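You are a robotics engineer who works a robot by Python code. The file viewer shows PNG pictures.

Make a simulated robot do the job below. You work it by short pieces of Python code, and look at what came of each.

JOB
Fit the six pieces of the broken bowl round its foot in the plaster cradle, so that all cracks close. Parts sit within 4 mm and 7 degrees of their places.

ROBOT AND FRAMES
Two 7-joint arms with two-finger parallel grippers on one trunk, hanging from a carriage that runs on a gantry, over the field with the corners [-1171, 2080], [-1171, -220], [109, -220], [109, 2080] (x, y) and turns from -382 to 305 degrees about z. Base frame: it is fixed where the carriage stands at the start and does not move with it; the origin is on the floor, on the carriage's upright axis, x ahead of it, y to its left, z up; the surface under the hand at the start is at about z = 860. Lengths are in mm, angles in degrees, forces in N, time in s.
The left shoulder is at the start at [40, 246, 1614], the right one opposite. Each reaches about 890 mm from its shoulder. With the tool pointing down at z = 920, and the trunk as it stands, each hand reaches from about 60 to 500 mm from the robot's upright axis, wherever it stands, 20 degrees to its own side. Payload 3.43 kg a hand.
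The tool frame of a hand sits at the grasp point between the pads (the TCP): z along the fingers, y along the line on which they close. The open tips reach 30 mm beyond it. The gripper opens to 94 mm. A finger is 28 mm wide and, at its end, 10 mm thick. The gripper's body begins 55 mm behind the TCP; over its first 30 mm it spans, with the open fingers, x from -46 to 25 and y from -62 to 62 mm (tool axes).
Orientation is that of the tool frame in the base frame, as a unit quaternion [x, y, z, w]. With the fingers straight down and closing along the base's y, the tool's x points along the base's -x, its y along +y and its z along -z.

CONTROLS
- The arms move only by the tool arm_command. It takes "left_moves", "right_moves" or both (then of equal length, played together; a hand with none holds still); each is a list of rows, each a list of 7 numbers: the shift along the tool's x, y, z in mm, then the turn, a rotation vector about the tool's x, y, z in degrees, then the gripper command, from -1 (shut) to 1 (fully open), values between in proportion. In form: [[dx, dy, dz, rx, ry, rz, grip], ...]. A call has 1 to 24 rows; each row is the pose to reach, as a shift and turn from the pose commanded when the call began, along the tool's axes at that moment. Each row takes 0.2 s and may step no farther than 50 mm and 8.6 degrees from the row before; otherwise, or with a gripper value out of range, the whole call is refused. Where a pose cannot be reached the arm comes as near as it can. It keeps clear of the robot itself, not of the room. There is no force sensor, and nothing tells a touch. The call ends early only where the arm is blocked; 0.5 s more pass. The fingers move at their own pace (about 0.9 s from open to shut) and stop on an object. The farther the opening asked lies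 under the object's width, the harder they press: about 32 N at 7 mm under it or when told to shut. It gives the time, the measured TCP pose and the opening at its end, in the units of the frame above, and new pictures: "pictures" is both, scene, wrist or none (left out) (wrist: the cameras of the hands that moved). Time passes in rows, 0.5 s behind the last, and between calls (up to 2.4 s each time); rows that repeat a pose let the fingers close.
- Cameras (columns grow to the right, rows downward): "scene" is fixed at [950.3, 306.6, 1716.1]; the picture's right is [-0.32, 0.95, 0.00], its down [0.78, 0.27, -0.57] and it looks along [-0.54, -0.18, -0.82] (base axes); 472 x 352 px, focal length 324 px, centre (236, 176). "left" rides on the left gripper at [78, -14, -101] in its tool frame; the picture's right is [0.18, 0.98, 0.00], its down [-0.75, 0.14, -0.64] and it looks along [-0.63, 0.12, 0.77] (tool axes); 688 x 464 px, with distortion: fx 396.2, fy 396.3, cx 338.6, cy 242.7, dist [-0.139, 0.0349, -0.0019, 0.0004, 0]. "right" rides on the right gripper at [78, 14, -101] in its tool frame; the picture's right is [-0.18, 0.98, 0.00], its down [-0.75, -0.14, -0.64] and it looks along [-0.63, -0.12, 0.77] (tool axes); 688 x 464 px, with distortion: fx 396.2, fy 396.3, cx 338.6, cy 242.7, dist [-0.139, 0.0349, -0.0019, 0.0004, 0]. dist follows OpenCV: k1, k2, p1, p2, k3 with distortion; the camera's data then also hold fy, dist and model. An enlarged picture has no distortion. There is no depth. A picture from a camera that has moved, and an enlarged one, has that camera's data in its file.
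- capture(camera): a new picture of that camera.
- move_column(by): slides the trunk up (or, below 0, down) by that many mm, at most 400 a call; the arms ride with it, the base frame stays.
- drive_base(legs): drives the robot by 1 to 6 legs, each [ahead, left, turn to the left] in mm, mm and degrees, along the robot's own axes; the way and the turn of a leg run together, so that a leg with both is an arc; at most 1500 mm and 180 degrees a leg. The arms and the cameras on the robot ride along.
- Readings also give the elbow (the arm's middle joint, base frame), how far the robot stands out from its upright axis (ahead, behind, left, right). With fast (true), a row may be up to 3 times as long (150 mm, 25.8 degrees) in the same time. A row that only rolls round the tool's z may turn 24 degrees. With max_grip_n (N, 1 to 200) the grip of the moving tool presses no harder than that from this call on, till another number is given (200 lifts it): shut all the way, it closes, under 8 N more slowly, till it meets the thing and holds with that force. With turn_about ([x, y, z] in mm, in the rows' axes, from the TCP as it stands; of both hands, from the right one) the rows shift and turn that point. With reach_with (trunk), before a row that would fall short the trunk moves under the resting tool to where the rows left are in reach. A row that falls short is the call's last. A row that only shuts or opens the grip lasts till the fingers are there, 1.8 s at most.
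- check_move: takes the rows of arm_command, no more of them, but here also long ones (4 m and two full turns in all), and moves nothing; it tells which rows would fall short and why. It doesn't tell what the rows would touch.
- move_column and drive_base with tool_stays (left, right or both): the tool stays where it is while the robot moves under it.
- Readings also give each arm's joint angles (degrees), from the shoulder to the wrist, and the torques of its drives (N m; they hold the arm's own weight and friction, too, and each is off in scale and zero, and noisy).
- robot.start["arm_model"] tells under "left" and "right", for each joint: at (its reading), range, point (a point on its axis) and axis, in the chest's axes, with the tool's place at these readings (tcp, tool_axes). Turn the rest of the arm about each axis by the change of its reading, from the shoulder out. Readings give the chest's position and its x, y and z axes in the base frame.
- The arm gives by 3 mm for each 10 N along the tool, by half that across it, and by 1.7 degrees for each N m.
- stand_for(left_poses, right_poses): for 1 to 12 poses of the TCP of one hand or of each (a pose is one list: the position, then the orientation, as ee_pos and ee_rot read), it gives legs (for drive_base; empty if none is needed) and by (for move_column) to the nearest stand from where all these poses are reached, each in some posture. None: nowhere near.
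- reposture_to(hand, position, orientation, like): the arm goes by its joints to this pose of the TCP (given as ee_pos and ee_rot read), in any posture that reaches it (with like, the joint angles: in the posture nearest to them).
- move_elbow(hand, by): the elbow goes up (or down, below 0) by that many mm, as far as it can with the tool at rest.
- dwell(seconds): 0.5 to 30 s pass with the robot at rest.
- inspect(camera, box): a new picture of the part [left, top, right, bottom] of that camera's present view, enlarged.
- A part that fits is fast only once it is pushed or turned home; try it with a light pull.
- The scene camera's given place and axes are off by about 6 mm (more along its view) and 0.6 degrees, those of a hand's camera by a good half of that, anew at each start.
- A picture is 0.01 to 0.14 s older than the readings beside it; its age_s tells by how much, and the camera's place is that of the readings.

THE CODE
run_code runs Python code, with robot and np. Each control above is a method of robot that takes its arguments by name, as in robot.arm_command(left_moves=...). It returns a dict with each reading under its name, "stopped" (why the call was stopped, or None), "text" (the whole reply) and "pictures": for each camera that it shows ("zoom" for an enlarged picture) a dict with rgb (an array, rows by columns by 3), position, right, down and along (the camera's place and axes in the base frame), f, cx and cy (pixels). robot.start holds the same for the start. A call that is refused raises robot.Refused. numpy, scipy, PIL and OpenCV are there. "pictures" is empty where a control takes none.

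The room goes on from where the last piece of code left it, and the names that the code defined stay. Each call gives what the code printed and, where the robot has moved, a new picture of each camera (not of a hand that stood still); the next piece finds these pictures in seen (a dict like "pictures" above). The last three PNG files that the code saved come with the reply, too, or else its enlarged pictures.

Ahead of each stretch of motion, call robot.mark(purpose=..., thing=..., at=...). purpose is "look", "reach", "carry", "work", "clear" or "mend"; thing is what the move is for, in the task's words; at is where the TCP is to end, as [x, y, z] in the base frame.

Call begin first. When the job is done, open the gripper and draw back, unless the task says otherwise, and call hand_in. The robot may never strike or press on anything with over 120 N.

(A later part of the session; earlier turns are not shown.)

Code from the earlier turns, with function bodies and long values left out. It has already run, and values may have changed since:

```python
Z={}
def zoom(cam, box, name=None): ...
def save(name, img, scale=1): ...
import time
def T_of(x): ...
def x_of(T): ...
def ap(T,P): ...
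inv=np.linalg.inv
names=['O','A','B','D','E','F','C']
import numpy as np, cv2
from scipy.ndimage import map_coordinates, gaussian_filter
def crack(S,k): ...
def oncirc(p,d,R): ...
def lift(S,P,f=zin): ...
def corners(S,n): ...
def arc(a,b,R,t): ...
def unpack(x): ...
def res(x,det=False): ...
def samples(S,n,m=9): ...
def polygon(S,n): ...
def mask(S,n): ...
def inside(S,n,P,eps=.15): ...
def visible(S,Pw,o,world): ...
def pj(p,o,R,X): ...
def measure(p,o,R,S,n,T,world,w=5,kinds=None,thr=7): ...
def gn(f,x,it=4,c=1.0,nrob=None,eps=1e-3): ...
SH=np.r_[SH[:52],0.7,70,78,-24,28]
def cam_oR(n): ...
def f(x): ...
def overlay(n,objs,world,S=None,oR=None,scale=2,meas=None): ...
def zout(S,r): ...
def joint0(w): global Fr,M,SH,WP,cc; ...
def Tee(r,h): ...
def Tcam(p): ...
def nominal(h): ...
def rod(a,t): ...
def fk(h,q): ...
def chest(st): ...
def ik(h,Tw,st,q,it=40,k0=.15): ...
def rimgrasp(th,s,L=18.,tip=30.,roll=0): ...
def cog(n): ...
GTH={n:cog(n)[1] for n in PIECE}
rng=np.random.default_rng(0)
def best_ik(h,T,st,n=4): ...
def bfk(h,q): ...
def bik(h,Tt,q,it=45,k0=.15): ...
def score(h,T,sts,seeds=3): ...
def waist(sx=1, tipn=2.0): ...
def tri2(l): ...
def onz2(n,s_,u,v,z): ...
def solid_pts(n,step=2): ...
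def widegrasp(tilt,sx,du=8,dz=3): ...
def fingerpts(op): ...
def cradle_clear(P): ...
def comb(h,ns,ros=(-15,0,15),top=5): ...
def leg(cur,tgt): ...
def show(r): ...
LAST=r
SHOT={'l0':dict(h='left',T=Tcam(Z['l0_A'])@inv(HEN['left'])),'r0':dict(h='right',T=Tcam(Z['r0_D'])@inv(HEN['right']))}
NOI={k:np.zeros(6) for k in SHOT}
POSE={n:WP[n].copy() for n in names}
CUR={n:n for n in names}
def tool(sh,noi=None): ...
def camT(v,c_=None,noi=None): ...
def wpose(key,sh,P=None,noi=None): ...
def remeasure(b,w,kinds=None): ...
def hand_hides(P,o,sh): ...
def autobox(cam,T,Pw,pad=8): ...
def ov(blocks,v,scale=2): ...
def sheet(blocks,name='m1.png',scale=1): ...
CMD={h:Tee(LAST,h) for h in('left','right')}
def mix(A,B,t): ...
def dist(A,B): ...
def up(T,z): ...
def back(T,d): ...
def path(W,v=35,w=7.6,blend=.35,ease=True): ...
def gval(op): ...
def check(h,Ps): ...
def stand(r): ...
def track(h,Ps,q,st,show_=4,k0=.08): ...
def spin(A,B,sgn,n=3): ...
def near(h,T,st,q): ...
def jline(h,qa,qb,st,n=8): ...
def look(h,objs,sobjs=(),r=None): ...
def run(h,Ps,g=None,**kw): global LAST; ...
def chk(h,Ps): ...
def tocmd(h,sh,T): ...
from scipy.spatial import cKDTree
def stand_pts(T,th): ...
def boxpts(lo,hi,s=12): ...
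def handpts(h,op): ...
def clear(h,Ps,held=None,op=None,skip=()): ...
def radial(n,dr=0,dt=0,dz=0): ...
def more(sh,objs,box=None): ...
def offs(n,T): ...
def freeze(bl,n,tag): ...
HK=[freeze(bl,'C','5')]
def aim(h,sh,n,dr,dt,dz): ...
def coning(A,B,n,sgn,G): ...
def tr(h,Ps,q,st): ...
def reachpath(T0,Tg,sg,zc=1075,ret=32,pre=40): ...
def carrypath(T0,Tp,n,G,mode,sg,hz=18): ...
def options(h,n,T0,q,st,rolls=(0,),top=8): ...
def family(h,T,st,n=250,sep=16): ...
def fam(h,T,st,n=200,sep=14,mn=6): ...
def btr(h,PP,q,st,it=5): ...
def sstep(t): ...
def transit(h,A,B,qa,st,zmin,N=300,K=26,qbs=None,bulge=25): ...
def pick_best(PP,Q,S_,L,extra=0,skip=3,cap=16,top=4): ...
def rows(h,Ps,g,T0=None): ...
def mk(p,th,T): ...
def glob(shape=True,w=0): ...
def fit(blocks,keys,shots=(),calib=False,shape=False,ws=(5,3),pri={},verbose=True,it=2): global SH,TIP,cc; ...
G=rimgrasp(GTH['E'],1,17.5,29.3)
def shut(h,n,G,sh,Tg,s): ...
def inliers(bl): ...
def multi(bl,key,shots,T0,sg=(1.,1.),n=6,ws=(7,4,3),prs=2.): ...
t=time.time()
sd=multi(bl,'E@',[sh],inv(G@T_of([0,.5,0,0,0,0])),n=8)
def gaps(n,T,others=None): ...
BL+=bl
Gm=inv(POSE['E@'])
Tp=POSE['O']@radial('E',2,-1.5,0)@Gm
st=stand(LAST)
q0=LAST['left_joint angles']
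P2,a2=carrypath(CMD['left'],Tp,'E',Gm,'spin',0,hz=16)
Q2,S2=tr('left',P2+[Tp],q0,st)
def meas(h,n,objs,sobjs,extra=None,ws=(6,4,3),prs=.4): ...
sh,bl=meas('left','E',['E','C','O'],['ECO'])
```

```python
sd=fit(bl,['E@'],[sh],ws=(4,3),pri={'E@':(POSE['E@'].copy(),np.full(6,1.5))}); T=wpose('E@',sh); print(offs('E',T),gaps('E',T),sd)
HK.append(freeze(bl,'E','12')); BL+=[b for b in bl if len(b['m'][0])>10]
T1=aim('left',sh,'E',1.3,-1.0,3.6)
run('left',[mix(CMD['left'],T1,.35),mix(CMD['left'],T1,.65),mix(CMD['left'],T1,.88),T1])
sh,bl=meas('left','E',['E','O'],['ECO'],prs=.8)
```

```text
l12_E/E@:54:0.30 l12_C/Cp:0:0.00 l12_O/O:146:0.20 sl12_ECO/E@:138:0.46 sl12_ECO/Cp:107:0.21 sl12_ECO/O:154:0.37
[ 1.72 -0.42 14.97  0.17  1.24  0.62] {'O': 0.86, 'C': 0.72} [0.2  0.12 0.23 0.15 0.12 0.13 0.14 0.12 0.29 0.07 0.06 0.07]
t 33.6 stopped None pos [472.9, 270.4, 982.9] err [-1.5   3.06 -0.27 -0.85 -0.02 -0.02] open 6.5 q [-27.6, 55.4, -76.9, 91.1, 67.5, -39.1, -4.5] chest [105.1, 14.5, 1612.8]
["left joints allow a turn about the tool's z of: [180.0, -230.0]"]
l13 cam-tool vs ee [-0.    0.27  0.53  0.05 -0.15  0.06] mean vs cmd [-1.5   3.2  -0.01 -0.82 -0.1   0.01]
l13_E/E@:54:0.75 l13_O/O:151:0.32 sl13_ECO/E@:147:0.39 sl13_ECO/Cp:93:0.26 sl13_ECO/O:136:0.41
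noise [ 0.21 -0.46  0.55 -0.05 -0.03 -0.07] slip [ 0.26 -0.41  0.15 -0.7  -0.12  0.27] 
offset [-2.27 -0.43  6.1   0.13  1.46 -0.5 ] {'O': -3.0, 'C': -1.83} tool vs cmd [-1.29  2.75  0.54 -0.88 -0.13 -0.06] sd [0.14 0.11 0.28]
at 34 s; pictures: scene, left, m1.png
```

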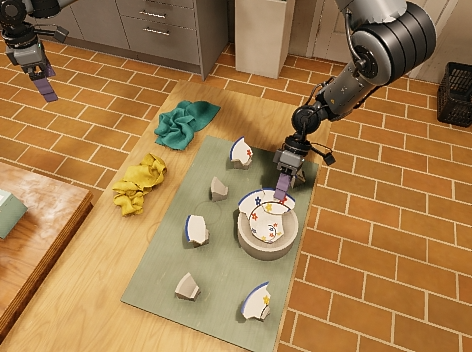

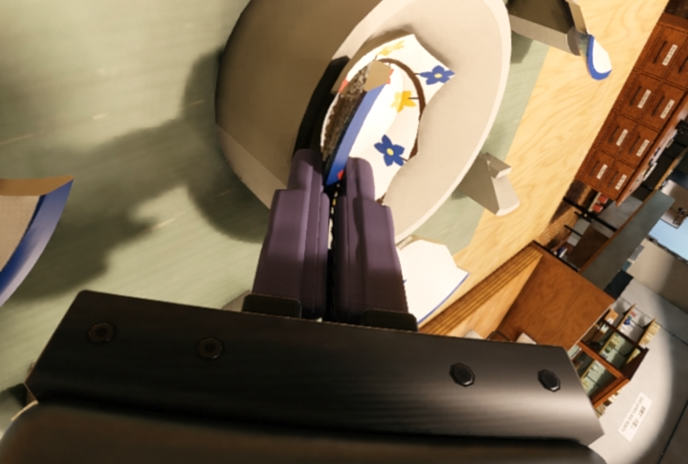

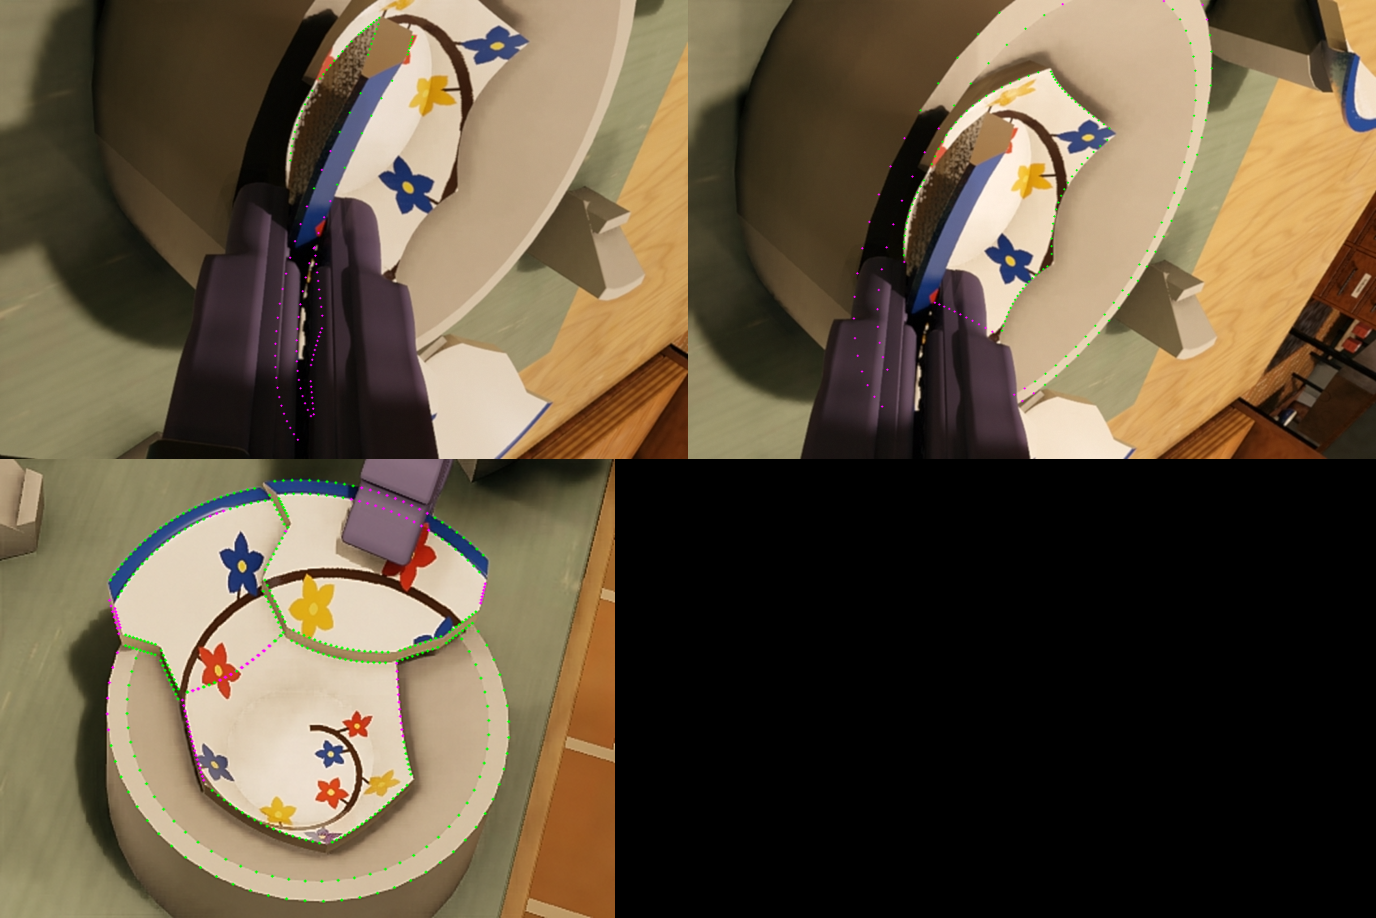

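```python
def aim2(shf,n,dr,dt,dz,key=None):
    """aim with the hand's free offset as measured in shot shf"""
    return POSE['O']@radial(n,dr,dt,dz)@inv(POSE[key or n+'@'])@inv(tool(shf))@SHOT[shf]['cmd']
T1=aim2('l12','E',3.4,-2.2,13.5,'E12@')
mk('mend','second bowl piece',T1)
run('left',[up(CMD['left'],5),mix(up(CMD['left'],10),T1,.5),T1])
POSE['E@']=mix(POSE['E12@'],POSE['E@'],.5)
sh,bl=meas('left','E',['E','O'],['ECO'],prs=1.)
fit([b for b in bl if b['ob']=='C'],['Cp'],ws=(3,),pri={'Cp':(POSE['Cp'].copy(),np.full(6,.3))}); print('C',offs('C',POSE['Cp']))
```

```text
t 34.3 stopped None pos [469.9, 273.3, 990.7] err [-0.19  0.75  0.58 -0.12  0.1   0.01] open 6.5 q [-28.3, 56.7, -77.0, 93.5, 68.1, -39.5, -5.3] chest [104.7, 14.6, 1612.7]
["left joints allow a turn about the tool's z of: [180.0, -230.0]"]
l14 cam-tool vs ee [-0.81 -1.61 -1.13  0.01 -0.21 -0.03] mean vs cmd [-0.6  -0.05  0.02 -0.12 -0.01 -0.01]
l14_E/E@:54:0.43 l14_O/O:152:0.27 sl14_ECO/E@:138:0.46 sl14_ECO/Cp:108:0.32 sl14_ECO/O:153:0.35
noise [-0.74 -0.17  0.3  -0.04  0.05 -0.05] slip [ 0.15  0.37  0.32  0.1  -0.17 -0.55] 
offset [ 2.38 -1.71 13.88  0.5   0.29  0.09] {'O': 1.97, 'C': 1.79} tool vs cmd [-1.34 -0.23  0.31 -0.15  0.04 -0.06] sd [0.15 0.12 0.28]
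sl14_ECO/Cp:108:0.22
C [ 0.13  0.28  0.03 -0.2   0.07  0.05]
at 34 s; pictures: scene, left, m1.png
```

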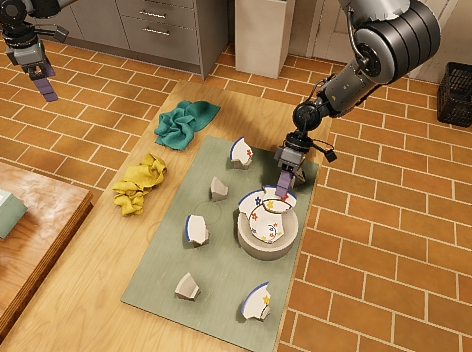

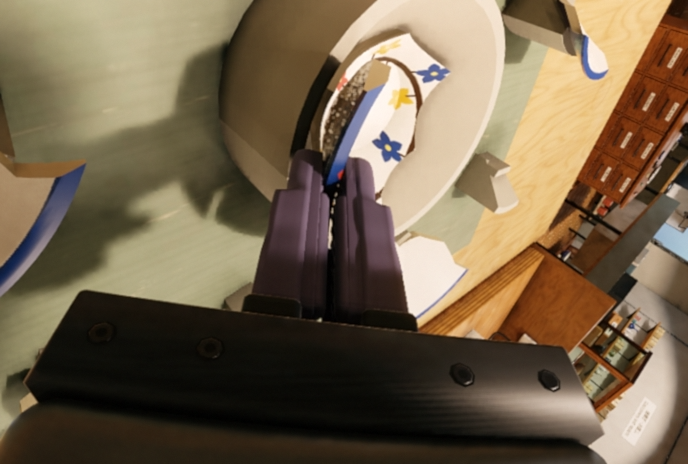

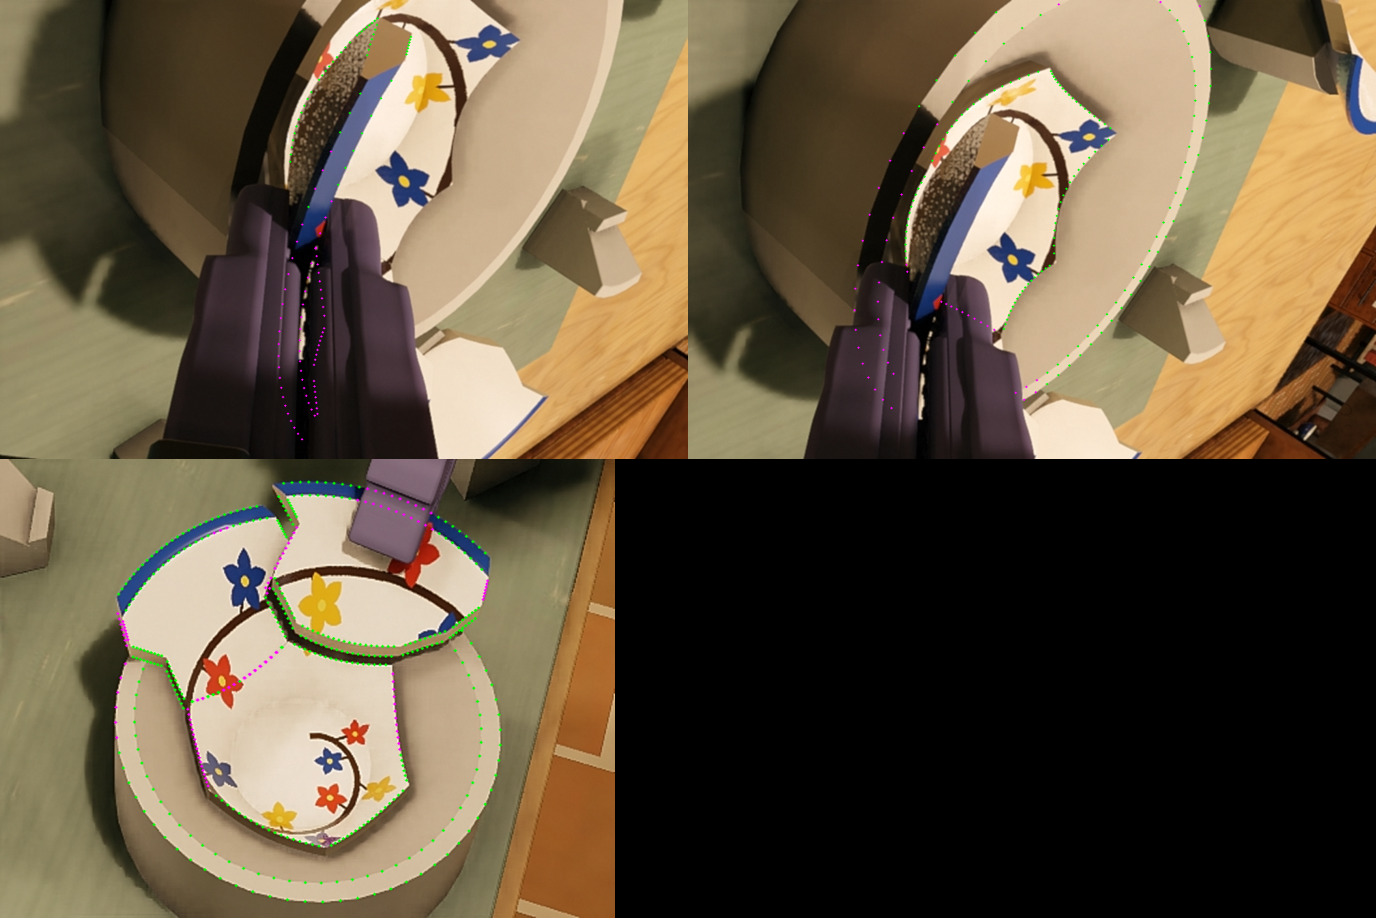

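```python
HK.append(freeze(bl,'E','14')); BL+=[b for b in bl if len(b['m'][0])>10]
mk('carry','second bowl piece',POSE['O']@inv(POSE['E@']))
T1=aim('left',sh,'E',2.9,-1.9,5.8); T0=aim('left',sh,'E',3.0,-1.9,11)
run('left',[T0,mix(T0,T1,.6),T1])
sh,bl=meas('left','E',['E','O'],['ECO'],prs=.6)
```

```text
t 35.3 stopped None pos [467.9, 271.5, 982.9] err [-2.14 -0.24 -0.43 -0.09 -0.   -0.12] open 6.5 q [-28.0, 55.8, -76.8, 92.0, 66.9, -39.6, -4.7] chest [104.7, 14.5, 1612.8]
["left joints allow a turn about the tool's z of: [180.0, -240.0]"]
l15 cam-tool vs ee [ 1.78 -0.17 -0.09 -0.08 -0.06  0.02] mean vs cmd [-1.25 -0.32 -0.47 -0.13 -0.03 -0.11]
l15_E/E@:38:0.31 l15_O/O:132:0.31 sl15_ECO/E@:138:0.39 sl15_ECO/Cp:107:0.18 sl15_ECO/O:151:0.37
noise [ 0.25 -0.71 -0.01 -0.03 -0.    0.01] slip [ 0.17  0.18  0.03 -0.33 -0.15 -0.33] 
offset [ 3.68 -2.24  6.18  0.41  0.32  0.14] {'O': 3.15, 'C': 1.92} tool vs cmd [-1.   -1.03 -0.48 -0.16 -0.03 -0.1 ] sd [0.14 0.14 0.29]
at 35 s; pictures: scene, left, m1.png
```

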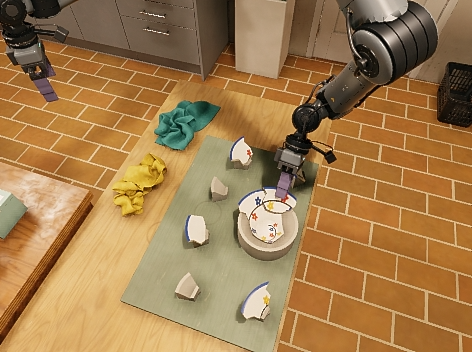

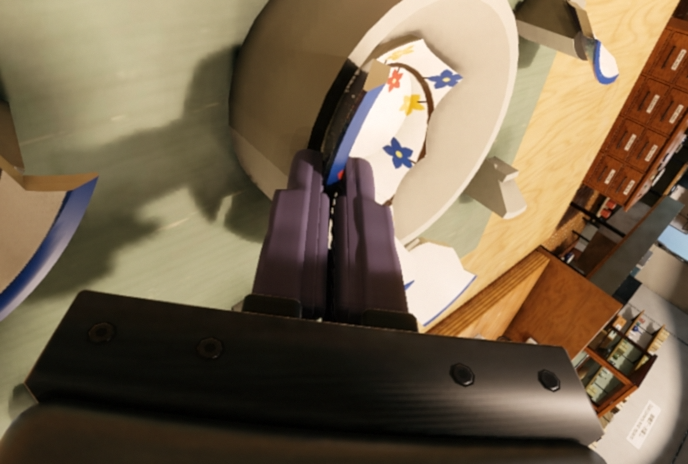

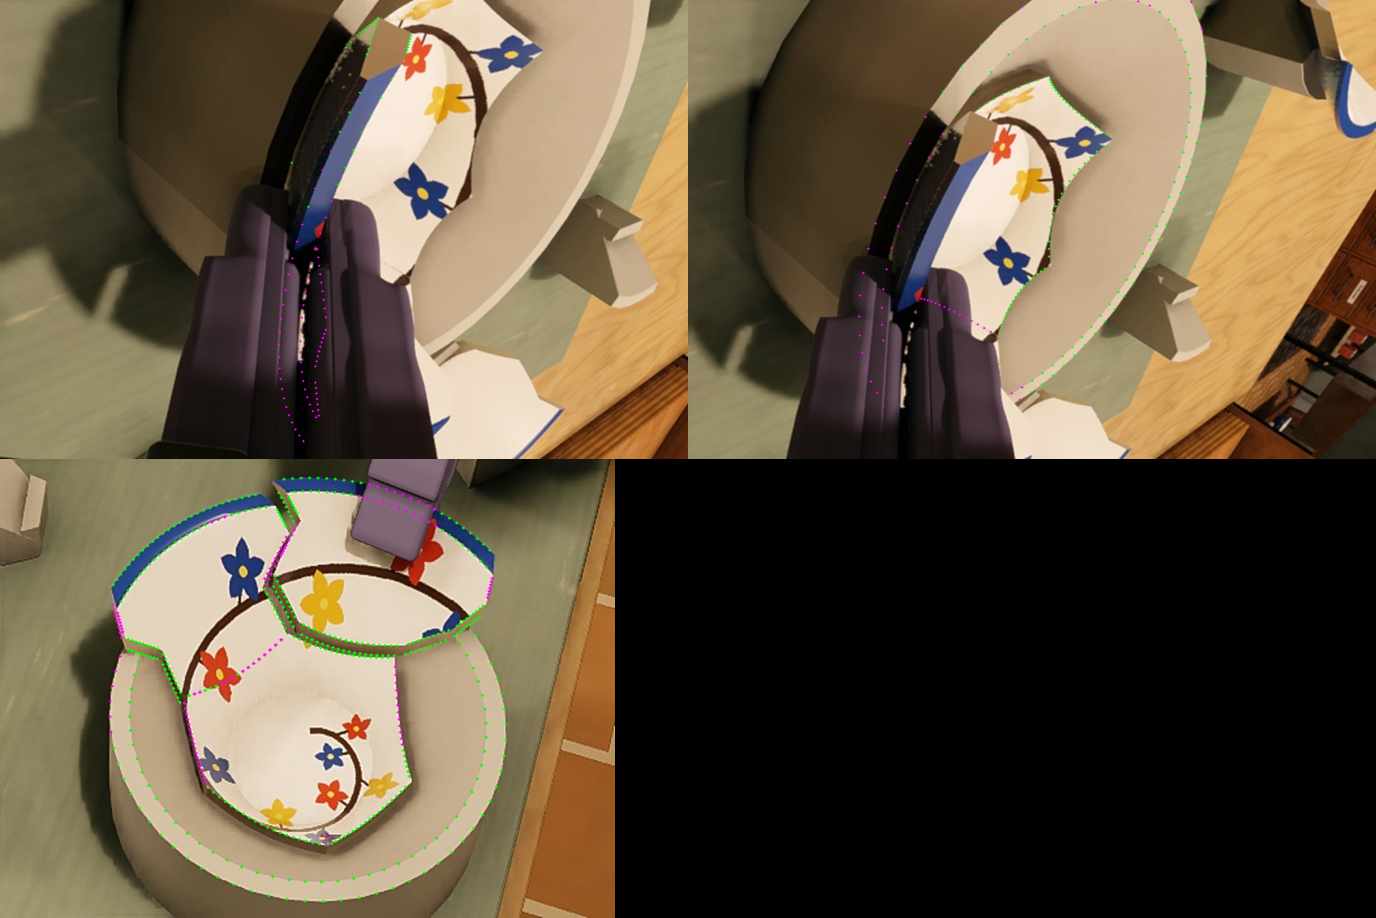

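```python
HK.append(freeze(bl,'E','15'))
T0=aim('left',sh,'E',1.6,-.7,2.8); T1=aim('left',sh,'E',0.1,0.3,0.2)
run('left',[T0,mix(T0,T1,.7),T1])
sh,bl=meas('left','E',['E','O'],['ECO'],prs=.6)
fit([b for b in bl if b['ob']=='C'],['Cp'],ws=(3,),pri={'Cp':(POSE['Cp'].copy(),np.full(6,.3))}); print('C',offs('C',POSE['Cp']))
a=zoom('scene',[232,183,310,241],'tmp'); save('m2.png',a['rgb'],3)
```

```text
t 36.1 stopped None pos [471.8, 268.8, 977.4] err [-1.66  0.28 -0.44 -0.14  0.06 -0.14] open 6.5 q [-27.3, 55.6, -76.3, 91.4, 65.1, -40.2, -4.1] chest [104.7, 14.7, 1612.8]
["left joints allow a turn about the tool's z of: [180.0, -240.0]"]
l16 cam-tool vs ee [ 0.44 -0.65  0.54  0.04 -0.02 -0.05] mean vs cmd [-1.44 -0.04 -0.17 -0.12  0.05 -0.16]
l16_E/E@:33:0.24 l16_O/O:132:0.30 sl16_ECO/E@:108:0.33 sl16_ECO/Cp:112:0.27 sl16_ECO/O:152:0.49
noise [ 0.59 -0.13 -0.73 -0.02  0.09 -0.04] slip [-0.05  0.1  -0.29  0.41 -0.19  0.06] 
offset [ 0.07  0.22  1.11  0.02 -0.43  0.03] {'O': 0.18, 'C': 0.11} tool vs cmd [-0.85 -0.18 -0.9  -0.14  0.14 -0.2 ] sd [0.14 0.14 0.29]
sl16_ECO/Cp:112:0.23
C [ 0.17  0.37 -0.08 -0.17  0.12  0.19]
at 36 s; pictures: scene, left, m1.png, m2.png
```

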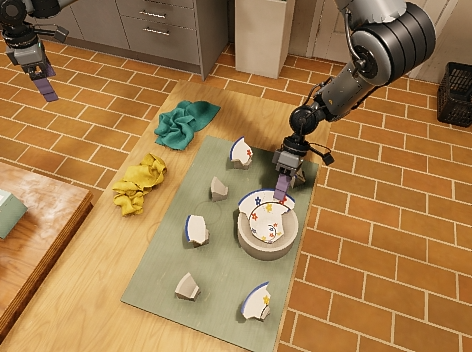

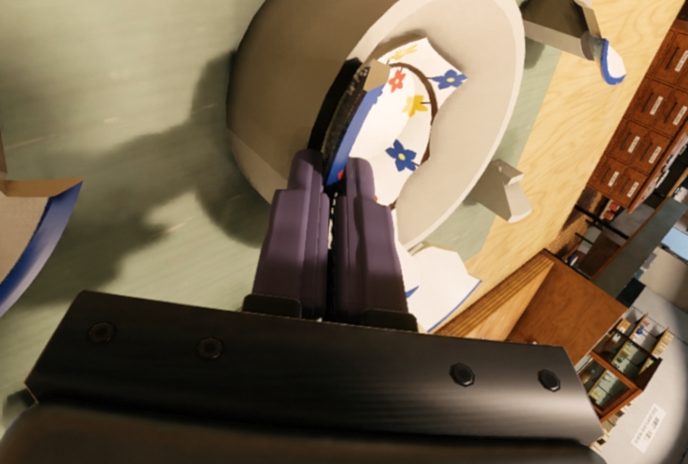

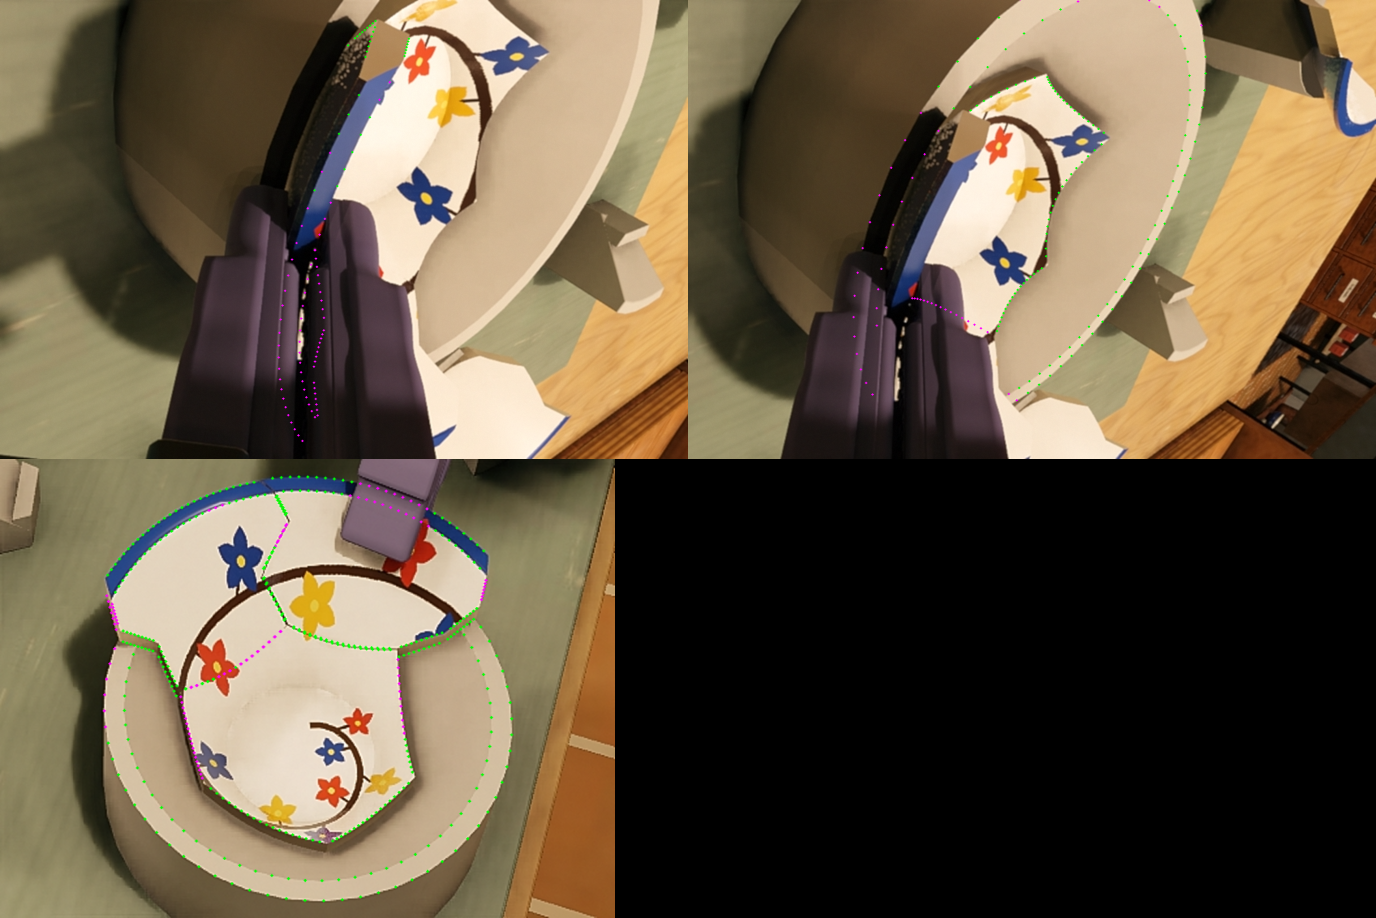

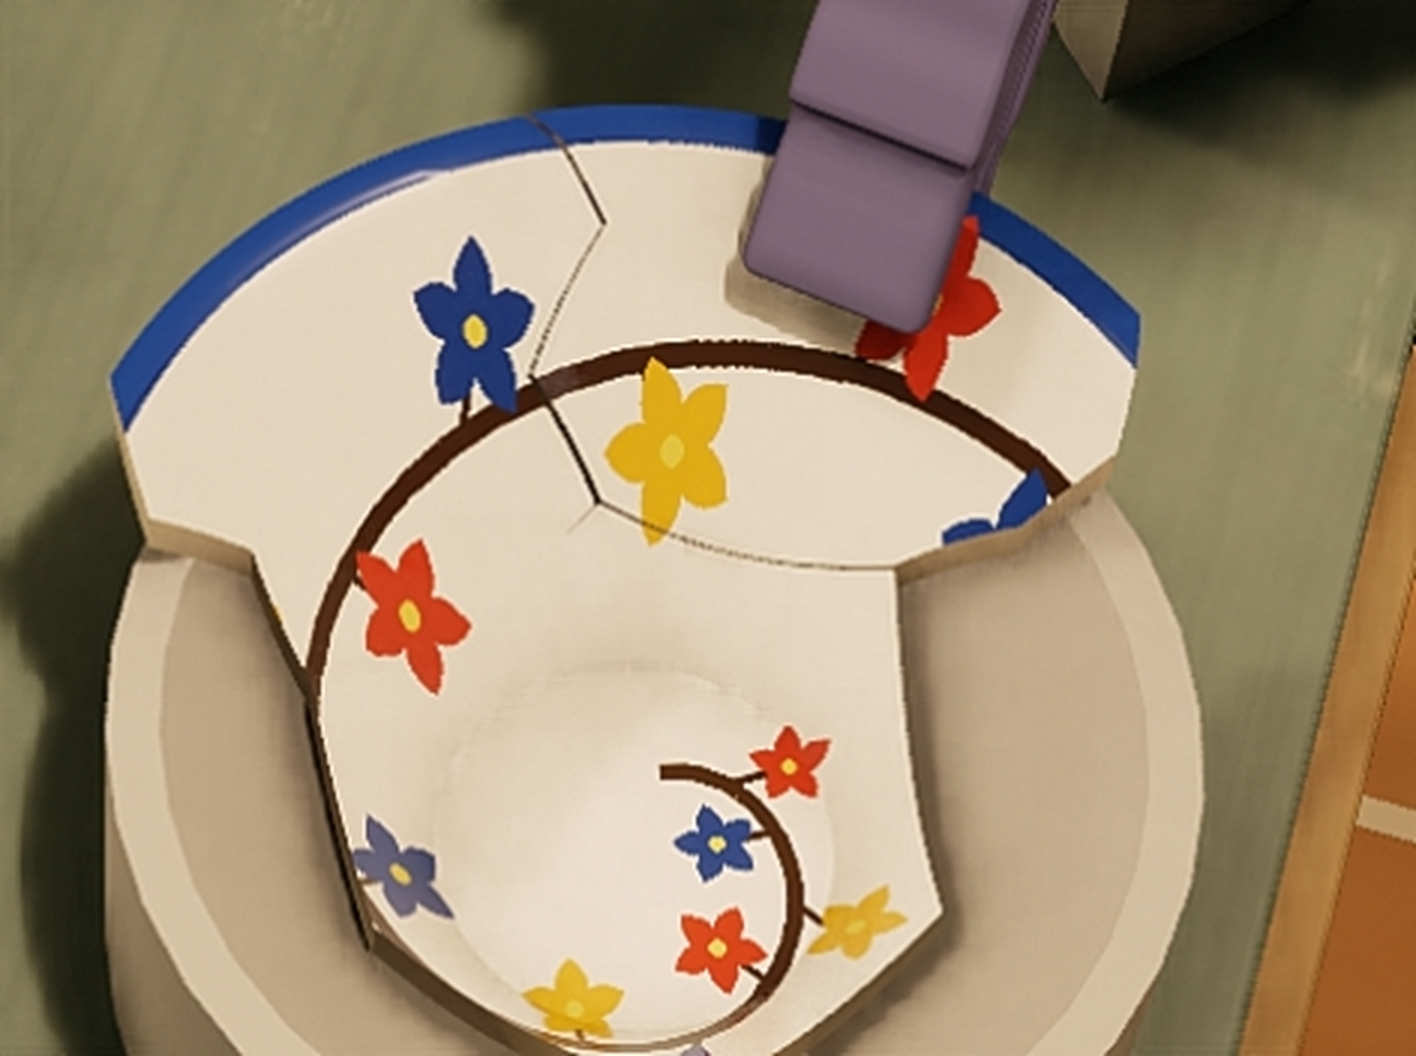

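```python
HK.append(freeze(bl,'E','16'))
T1=aim('left',sh,'E',0.0,0.9,0.0); mk('work','second bowl piece',T1)
run('left',[T1])
a=zoom('scene',[232,183,310,241],'tmp'); save('m2.png',a['rgb'],3)
mk('clear','second bowl piece',back(T1,35))
run('left',[T1],gval(24))
POSE['Ep']=POSE['O']@radial('E',0,.4,0); CUR['E']='Ep'
sh,bl=look('left',['E','O'],['ECO'])
fit([b for b in bl if b['ob']=='O' and b['v'][0]!='s'],[],[sh],ws=(8,4),verbose=False)
def placed(bl,ns,shots=()):
    ks=[n+'p' for n in ns]
    for b in bl:
        if b['ob']!='O' and b['v'][0]=='s': b['kinds']=None
    sd=fit(bl,ks,shots,ws=(4,3),pri={k:(POSE[k].copy(),np.full(6,.7)) for k in ks})
    for n in ns: print(n,offs(n,POSE[n+'p']),gaps(n,POSE[n+'p']))
placed(bl,'EC',[sh]); sheet(bl)
a=zoom('scene',[232,183,310,241],'tmp'); save('m3.png',a['rgb'],3)
```

```text
t 36.3 stopped None pos [471.6, 268.8, 977.2] err [-0.98  0.97 -1.31  0.23  0.34 -0.25] open 6.5 q [-27.3, 55.4, -76.2, 91.2, 65.2, -40.2, -4.2] chest [104.7, 14.8, 1612.8]
["left joints allow a turn about the tool's z of: [180.0, -240.0]"]
t 37.1 stopped None pos [472.2, 268.6, 976.1] err [-1.13  0.77 -0.06  0.21 -0.07 -0.05] open 23.5 q [-27.2, 55.3, -76.3, 90.9, 65.1, -39.9, -4.3] chest [104.8, 14.5, 1612.7]
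["left joints allow a turn about the tool's z of: [180.0, -240.0]"]
l17 cam-tool vs ee [ 0.33 -0.93  0.58 -0.05 -0.09  0.1 ] mean vs cmd [-0.96  0.31  0.23  0.19 -0.12  0.  ]
l17_E/Ep:81:0.27 l17_O/O:124:0.37 sl17_ECO/Ep:90:0.37 sl17_ECO/Cp:115:0.23 sl17_ECO/O:143:0.47
E [ 0.08  0.3  -0.09  0.09  0.61  0.31] {'O': -0.3, 'C': 0.04}
C [ 0.34  0.55 -0.32 -0.18  0.07  0.51] {'O': -0.01, 'E': 0.03}
at 37 s; pictures: scene, left, m2.png, m1.png, m3.png
```

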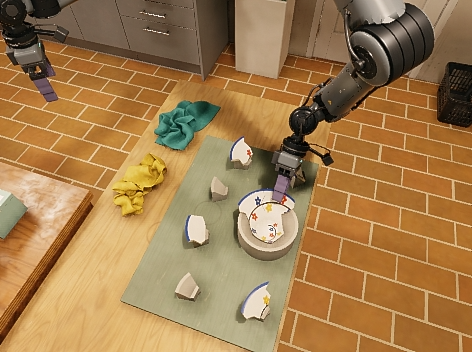

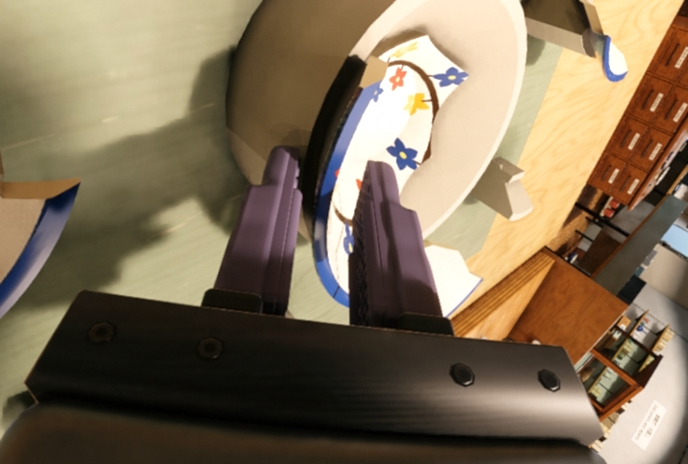

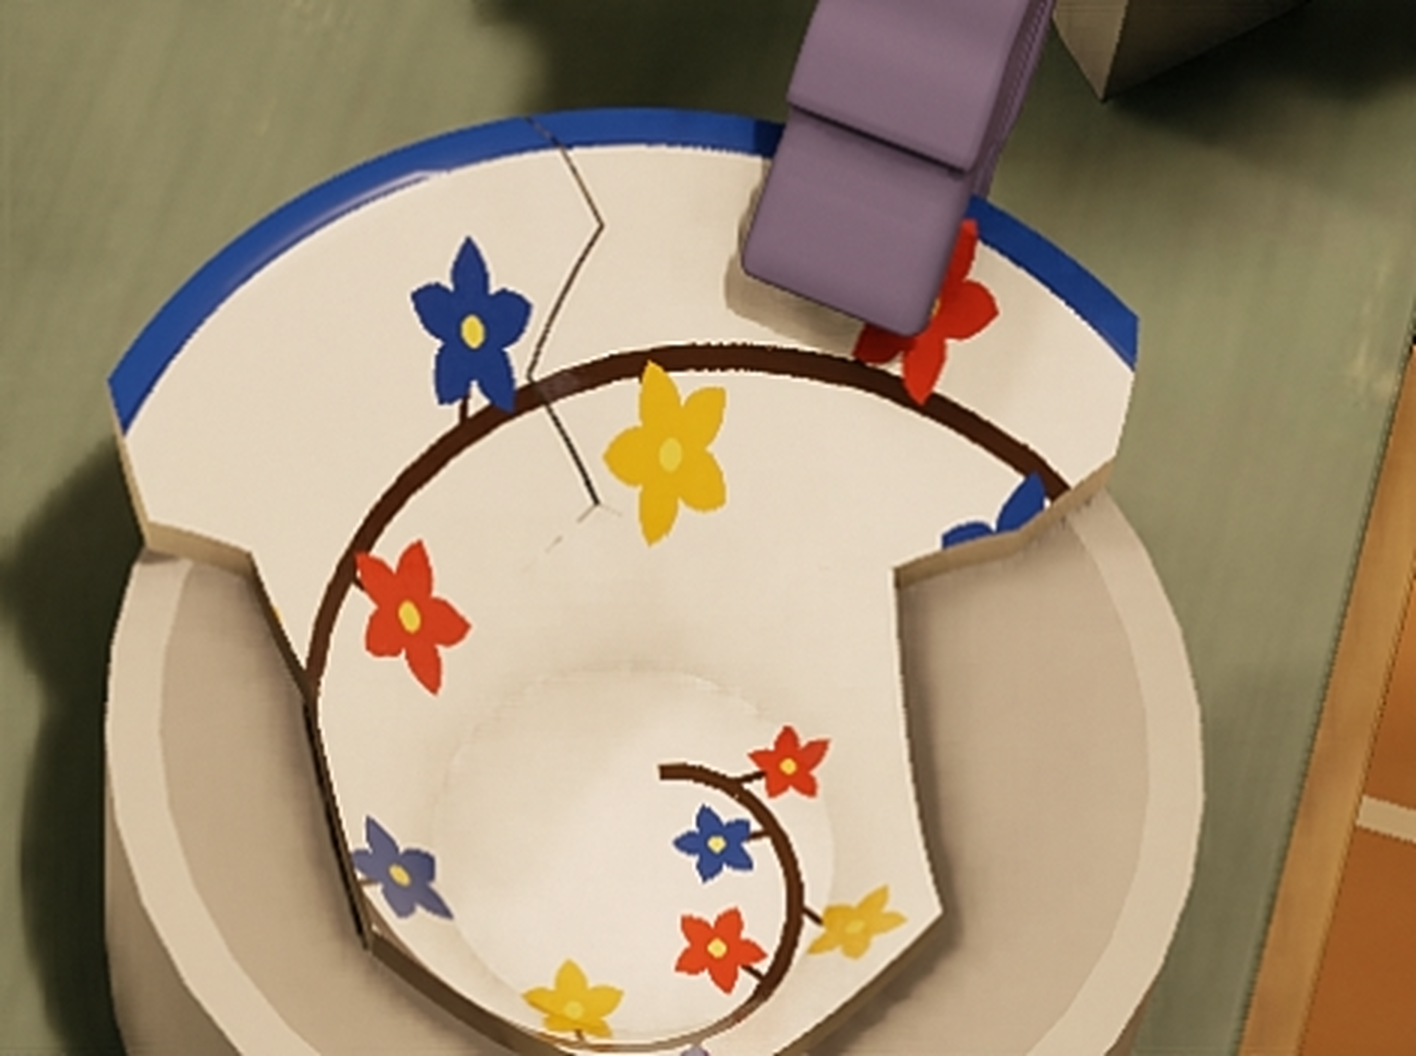

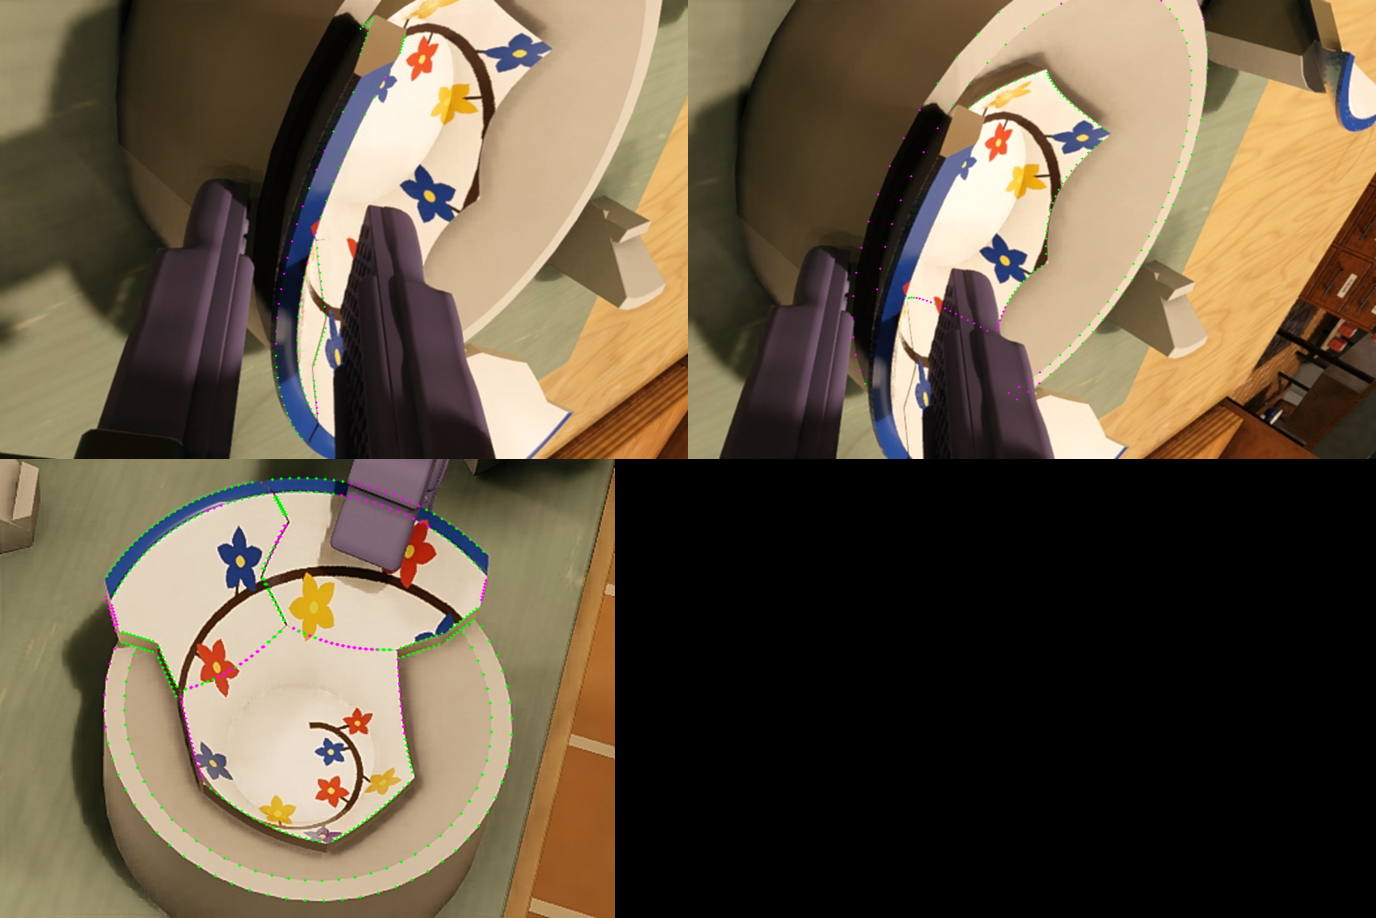

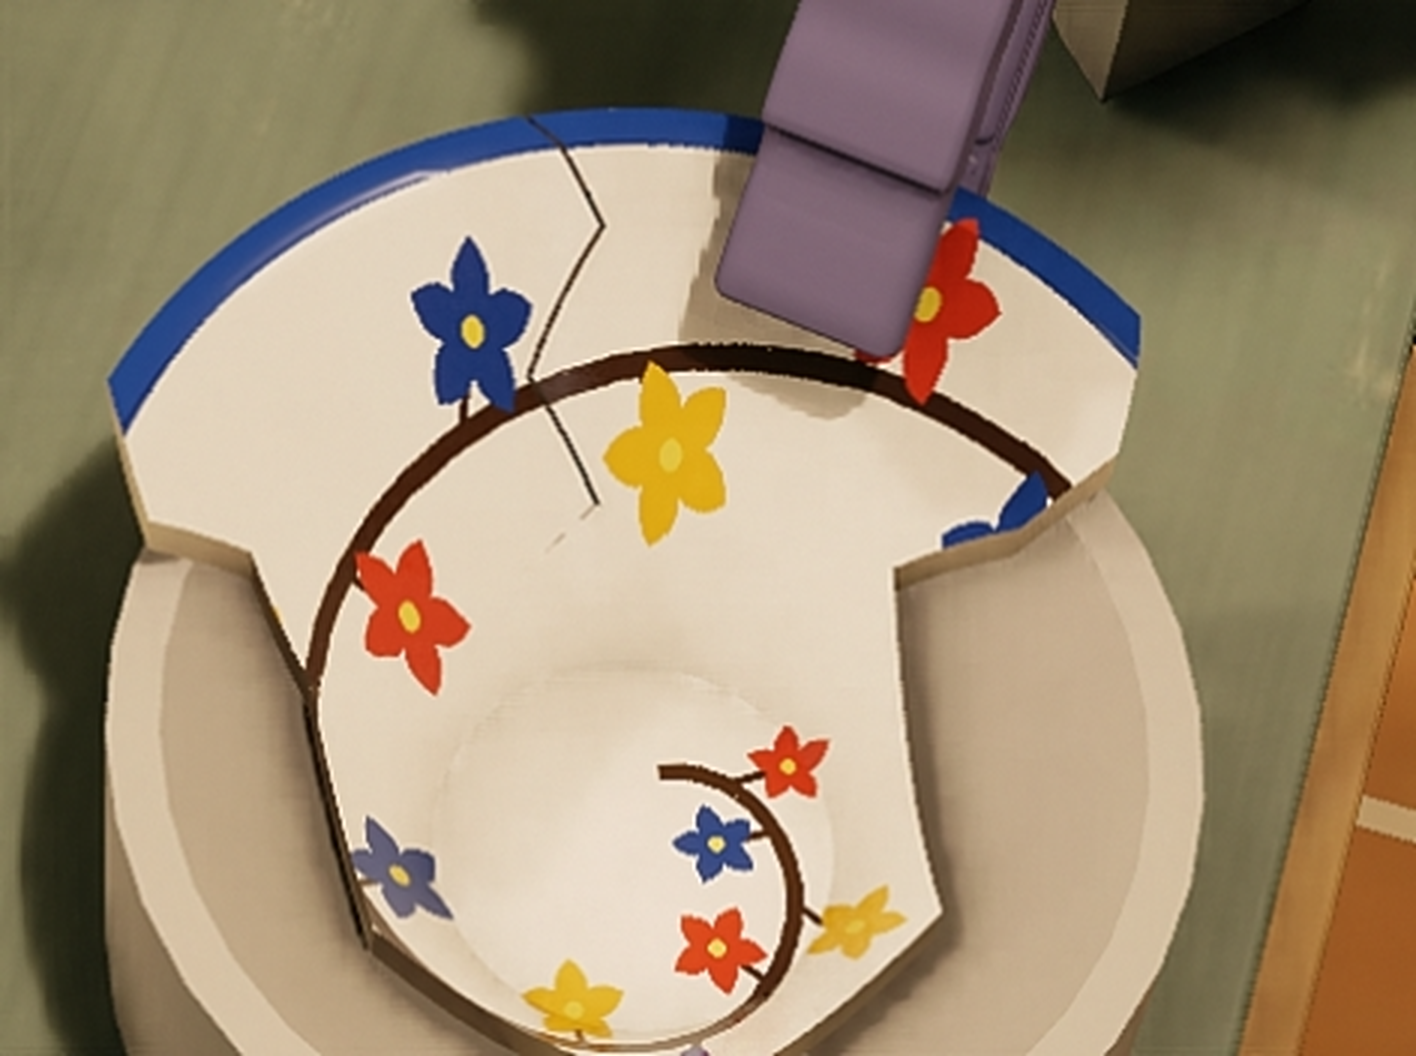

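```python
BL+=[b for b in bl if b['v'][0]!='s' and b['ob']=='O']
def crackwidth(v,k,T=None):
    p=Z[v]; Tc=camT(v); c=crack(SH,k); c[3]=oncirc(c[2],(c[3]-c[2])/np.linalg.norm(c[3]-c[2]),SH[0]); lin=(p['rgb'].astype(float)/255)**2.2; out=[]
    for i in range(3):
        d=(c[i+1]-c[i])/np.linalg.norm(c[i+1]-c[i]); nrm=np.array([-d[1],d[0]]); w=[]
        for t in np.linspace(.15,.85,12):
            s=np.arange(-2.5,2.5,.05); P=ap(POSE['O'],lift(SH,c[i]+(c[i+1]-c[i])*t+s[:,None]*nrm)); u=pj(p,Tc[:3,3],Tc[:3,:3],P)-.5
            g=map_coordinates(lin[...,1],[u[:,1],u[:,0]],order=1); ref=np.median(np.r_[g[:10],g[-10:]])
            if ref>.25 and abs(g[:10].mean()-g[-10:].mean())<.2*ref: w.append(((1-g/ref)).sum()*.05)
        out.append(round(float(np.median(w)),2) if w else None)
    return out
a=zoom('scene',[232,183,310,241],'sx_1'); print(crackwidth('sx_1',0))
a=zoom('left',[285,215,399,292],sh+'_cr'); save('m1.png',a['rgb'],2); print(crackwidth(sh+'_cr',0))
```

```text
[0.64, 0.71, 0.67]
[None, 0.63, 0.93]
at 37 s; pictures: m1.png
```

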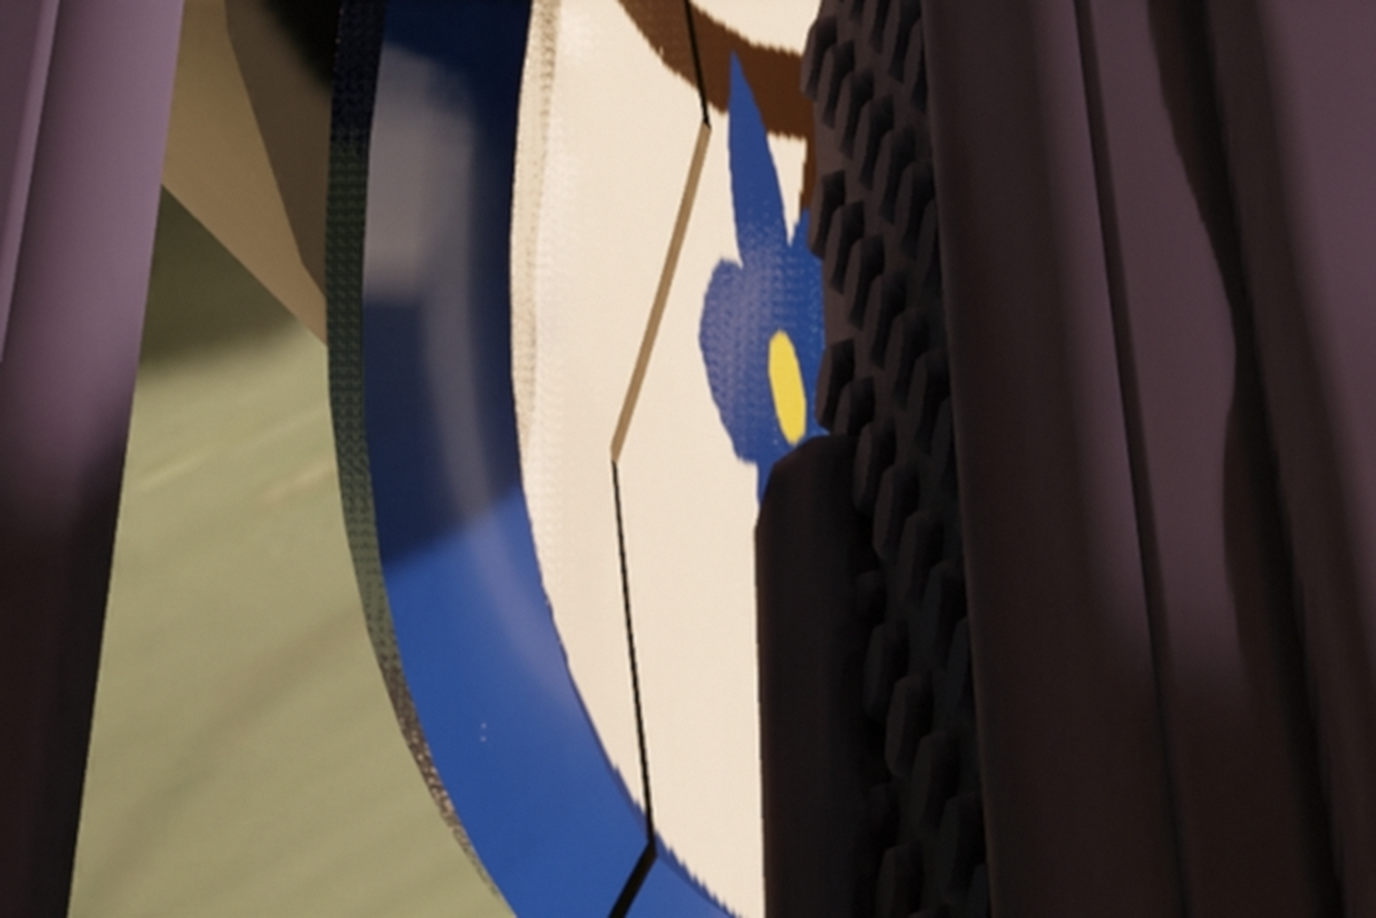

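```python
def carry_ends(T0,Tp,n,G):
    o=(T0@inv(G))[:3,:3]@[np.cos(np.radians(GTH[n])),np.sin(np.radians(GTH[n])),0]
    a=up(T0,72); a[:3,3]+=o*10; return a,up(Tp,68)
def explore(h,n,T0,q0,st,opts):
    res={}
    A_=up(back(T0,34),6); qa=tr(h,[mix(T0,A_,.5),A_],q0,st)[0][-1]
    for s,ro in opts:
        G=rimgrasp(GTH[n],s,17.5,29.3,ro); Tg=POSE[n]@G; Tp=POSE['O']@G; B_=back(Tg,42)
        qbs=fam(h,B_,st)
        if not len(qbs): print(s,ro,'no pick'); continue
        print('--',s,ro); PP,Q,S_,L=transit(h,A_,B_,qa,st,1050,N=150,K=20,qbs=qbs); i=pick_best(PP,Q,S_,L,top=1)
        a,b=carry_ends(Tg,Tp,n,G); Qg,Sg=tr(h,[Tg,mix(Tg,a,.5),a],Q[i,-1],st); qbs=fam(h,b,st)
        if not len(qbs): print('no place'); continue
        P2,Q2,S2,L2=transit(h,a,b,Qg[-1],st,1075,N=250,K=22,qbs=qbs); Q3,S3=btr(h,np.tile(np.array([mix(b,Tp,.5),Tp]),(len(P2),1,1,1)),Q2[:,-1],st)
        j=pick_best(P2,Q2,S2,L2,np.minimum(S3.min(1),20),top=2); print('grasp',Sg.round(),'place',Q3[j,-1].round(),S3[j].round())
        res[s,ro]=(G,PP[i],P2[j])
    return res
st=stand(LAST); q0=LAST['left_joint angles']; t=time.time()
RB=explore('left','B',CMD['left'],q0,st,[(1,0),(-1,0),(1,-15),(-1,15)]); print(time.time()-t)
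```

```text
-- 1 0
128 score 9.8 margin 12 rows 15.1 jl 110 [ -40.   17.   -9.   99.   44. -101.   45.]
37 score 26.9 margin 9 rows 22.4 jl 138 [-39.  74. -74.  79.  61.  12. -20.]
138 score 26.5 margin 11 rows 22.5 jl 147 [-31.  74. -85.  79.  64.  10. -18.]
grasp [23. 16. 11.] place [-34.  62. -72.  62.  55.  18. -18.] [26. 29.]
-- -1 0
60 score 13.3 margin 14 rows 13.0 jl 134 [ -43.   10.    3.  102.    9.  -99. -112.]
66 score 10.7 margin 7 rows 29.0 jl 275 [-53.  72. -54.  81.  55.  16. 156.]
176 score 1.5 margin 6 rows 29.8 jl 264 [-59.  71. -46.  81.  52.  18. 154.]
grasp [23. 18. 13.] place [-44.  60. -52.  65.  45.  24. 154.] [17. 18.]
-- 1 -15
48 score 13.6 margin 15 rows 14.8 jl 94 [ -35.   32.  -37.  100.   50. -100.   65.]
122 score 34.5 margin 18 rows 22.7 jl 133 [-34.  74. -76.  70.  57.  31. -12.]
28 score 33.4 margin 20 rows 24.1 jl 151 [-30.  74. -82.  69.  59.  30. -11.]
grasp [24. 17. 12.] place [-29.  60. -73.  50.  52.  39. -11.] [30. 32.]
-- -1 15
123 score 13.4 margin 14 rows 12.5 jl 130 [-43.  23. -12. 103. -14. -98. -73.]
62 score 5.6 margin 3 rows 30.6 jl 244 [-53.  72. -48.  73.  45.  36. 159.]
239 score 5.3 margin 4 rows 32.1 jl 245 [-53.  72. -48.  73.  45.  36. 159.]
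grasp [24. 19. 15.] place [-41.  60. -49.  57.  33.  44. 153.] [16. 19.]
7.50609564781189
at 37 s; pictures: none, as the robot has not moved
```

```python
def thin(Ps,n): return [Ps[i] for i in np.unique(np.linspace(0,len(Ps)-1,n+1).round().astype(int))[1:]]
def prep(h,n,key,R):
    G,P_r,P_c=R[key]; Tg=POSE[n]@G; Tp=POSE['O']@G
    P1=path([CMD[h]]+list(P_r),v=38,w=8.3); P2=path([Tg]+list(P_c)+[up(Tp,16)],v=34,w=8.)
    print(len(P1),len(P2)); clear(h,P1,None,26); print(chk(h,thin(P1,9)+[Tg]+thin(P2,13)+[Tp])); return G,Tg,P1,P_c
G,Tg,P1,PC=prep('left','B',(1,0),RB)
```

```text
18 28
0: hand 7 E z75 | 1: hand 16 E z95 | 2: hand 16 E z102 | 3: hand 23 E z113 | 4: hand 35 E z125 | 5: hand 43 E z132 | 6: hand 45 E z134 | 7: hand 45 E z134 | 8: hand 45 E z134 | 9: hand 45 E z134 | 10: hand 45 E z134 | 11: hand 44 E z134 | 12: hand 44 E z134 | 13: hand 45 E z134 | 14: hand 44 E z128 | 15: hand 43 E z106 | 16: hand 27 B z84 | 17: hand 25 B z80
every row is in reach
at 37 s; pictures: scene
```

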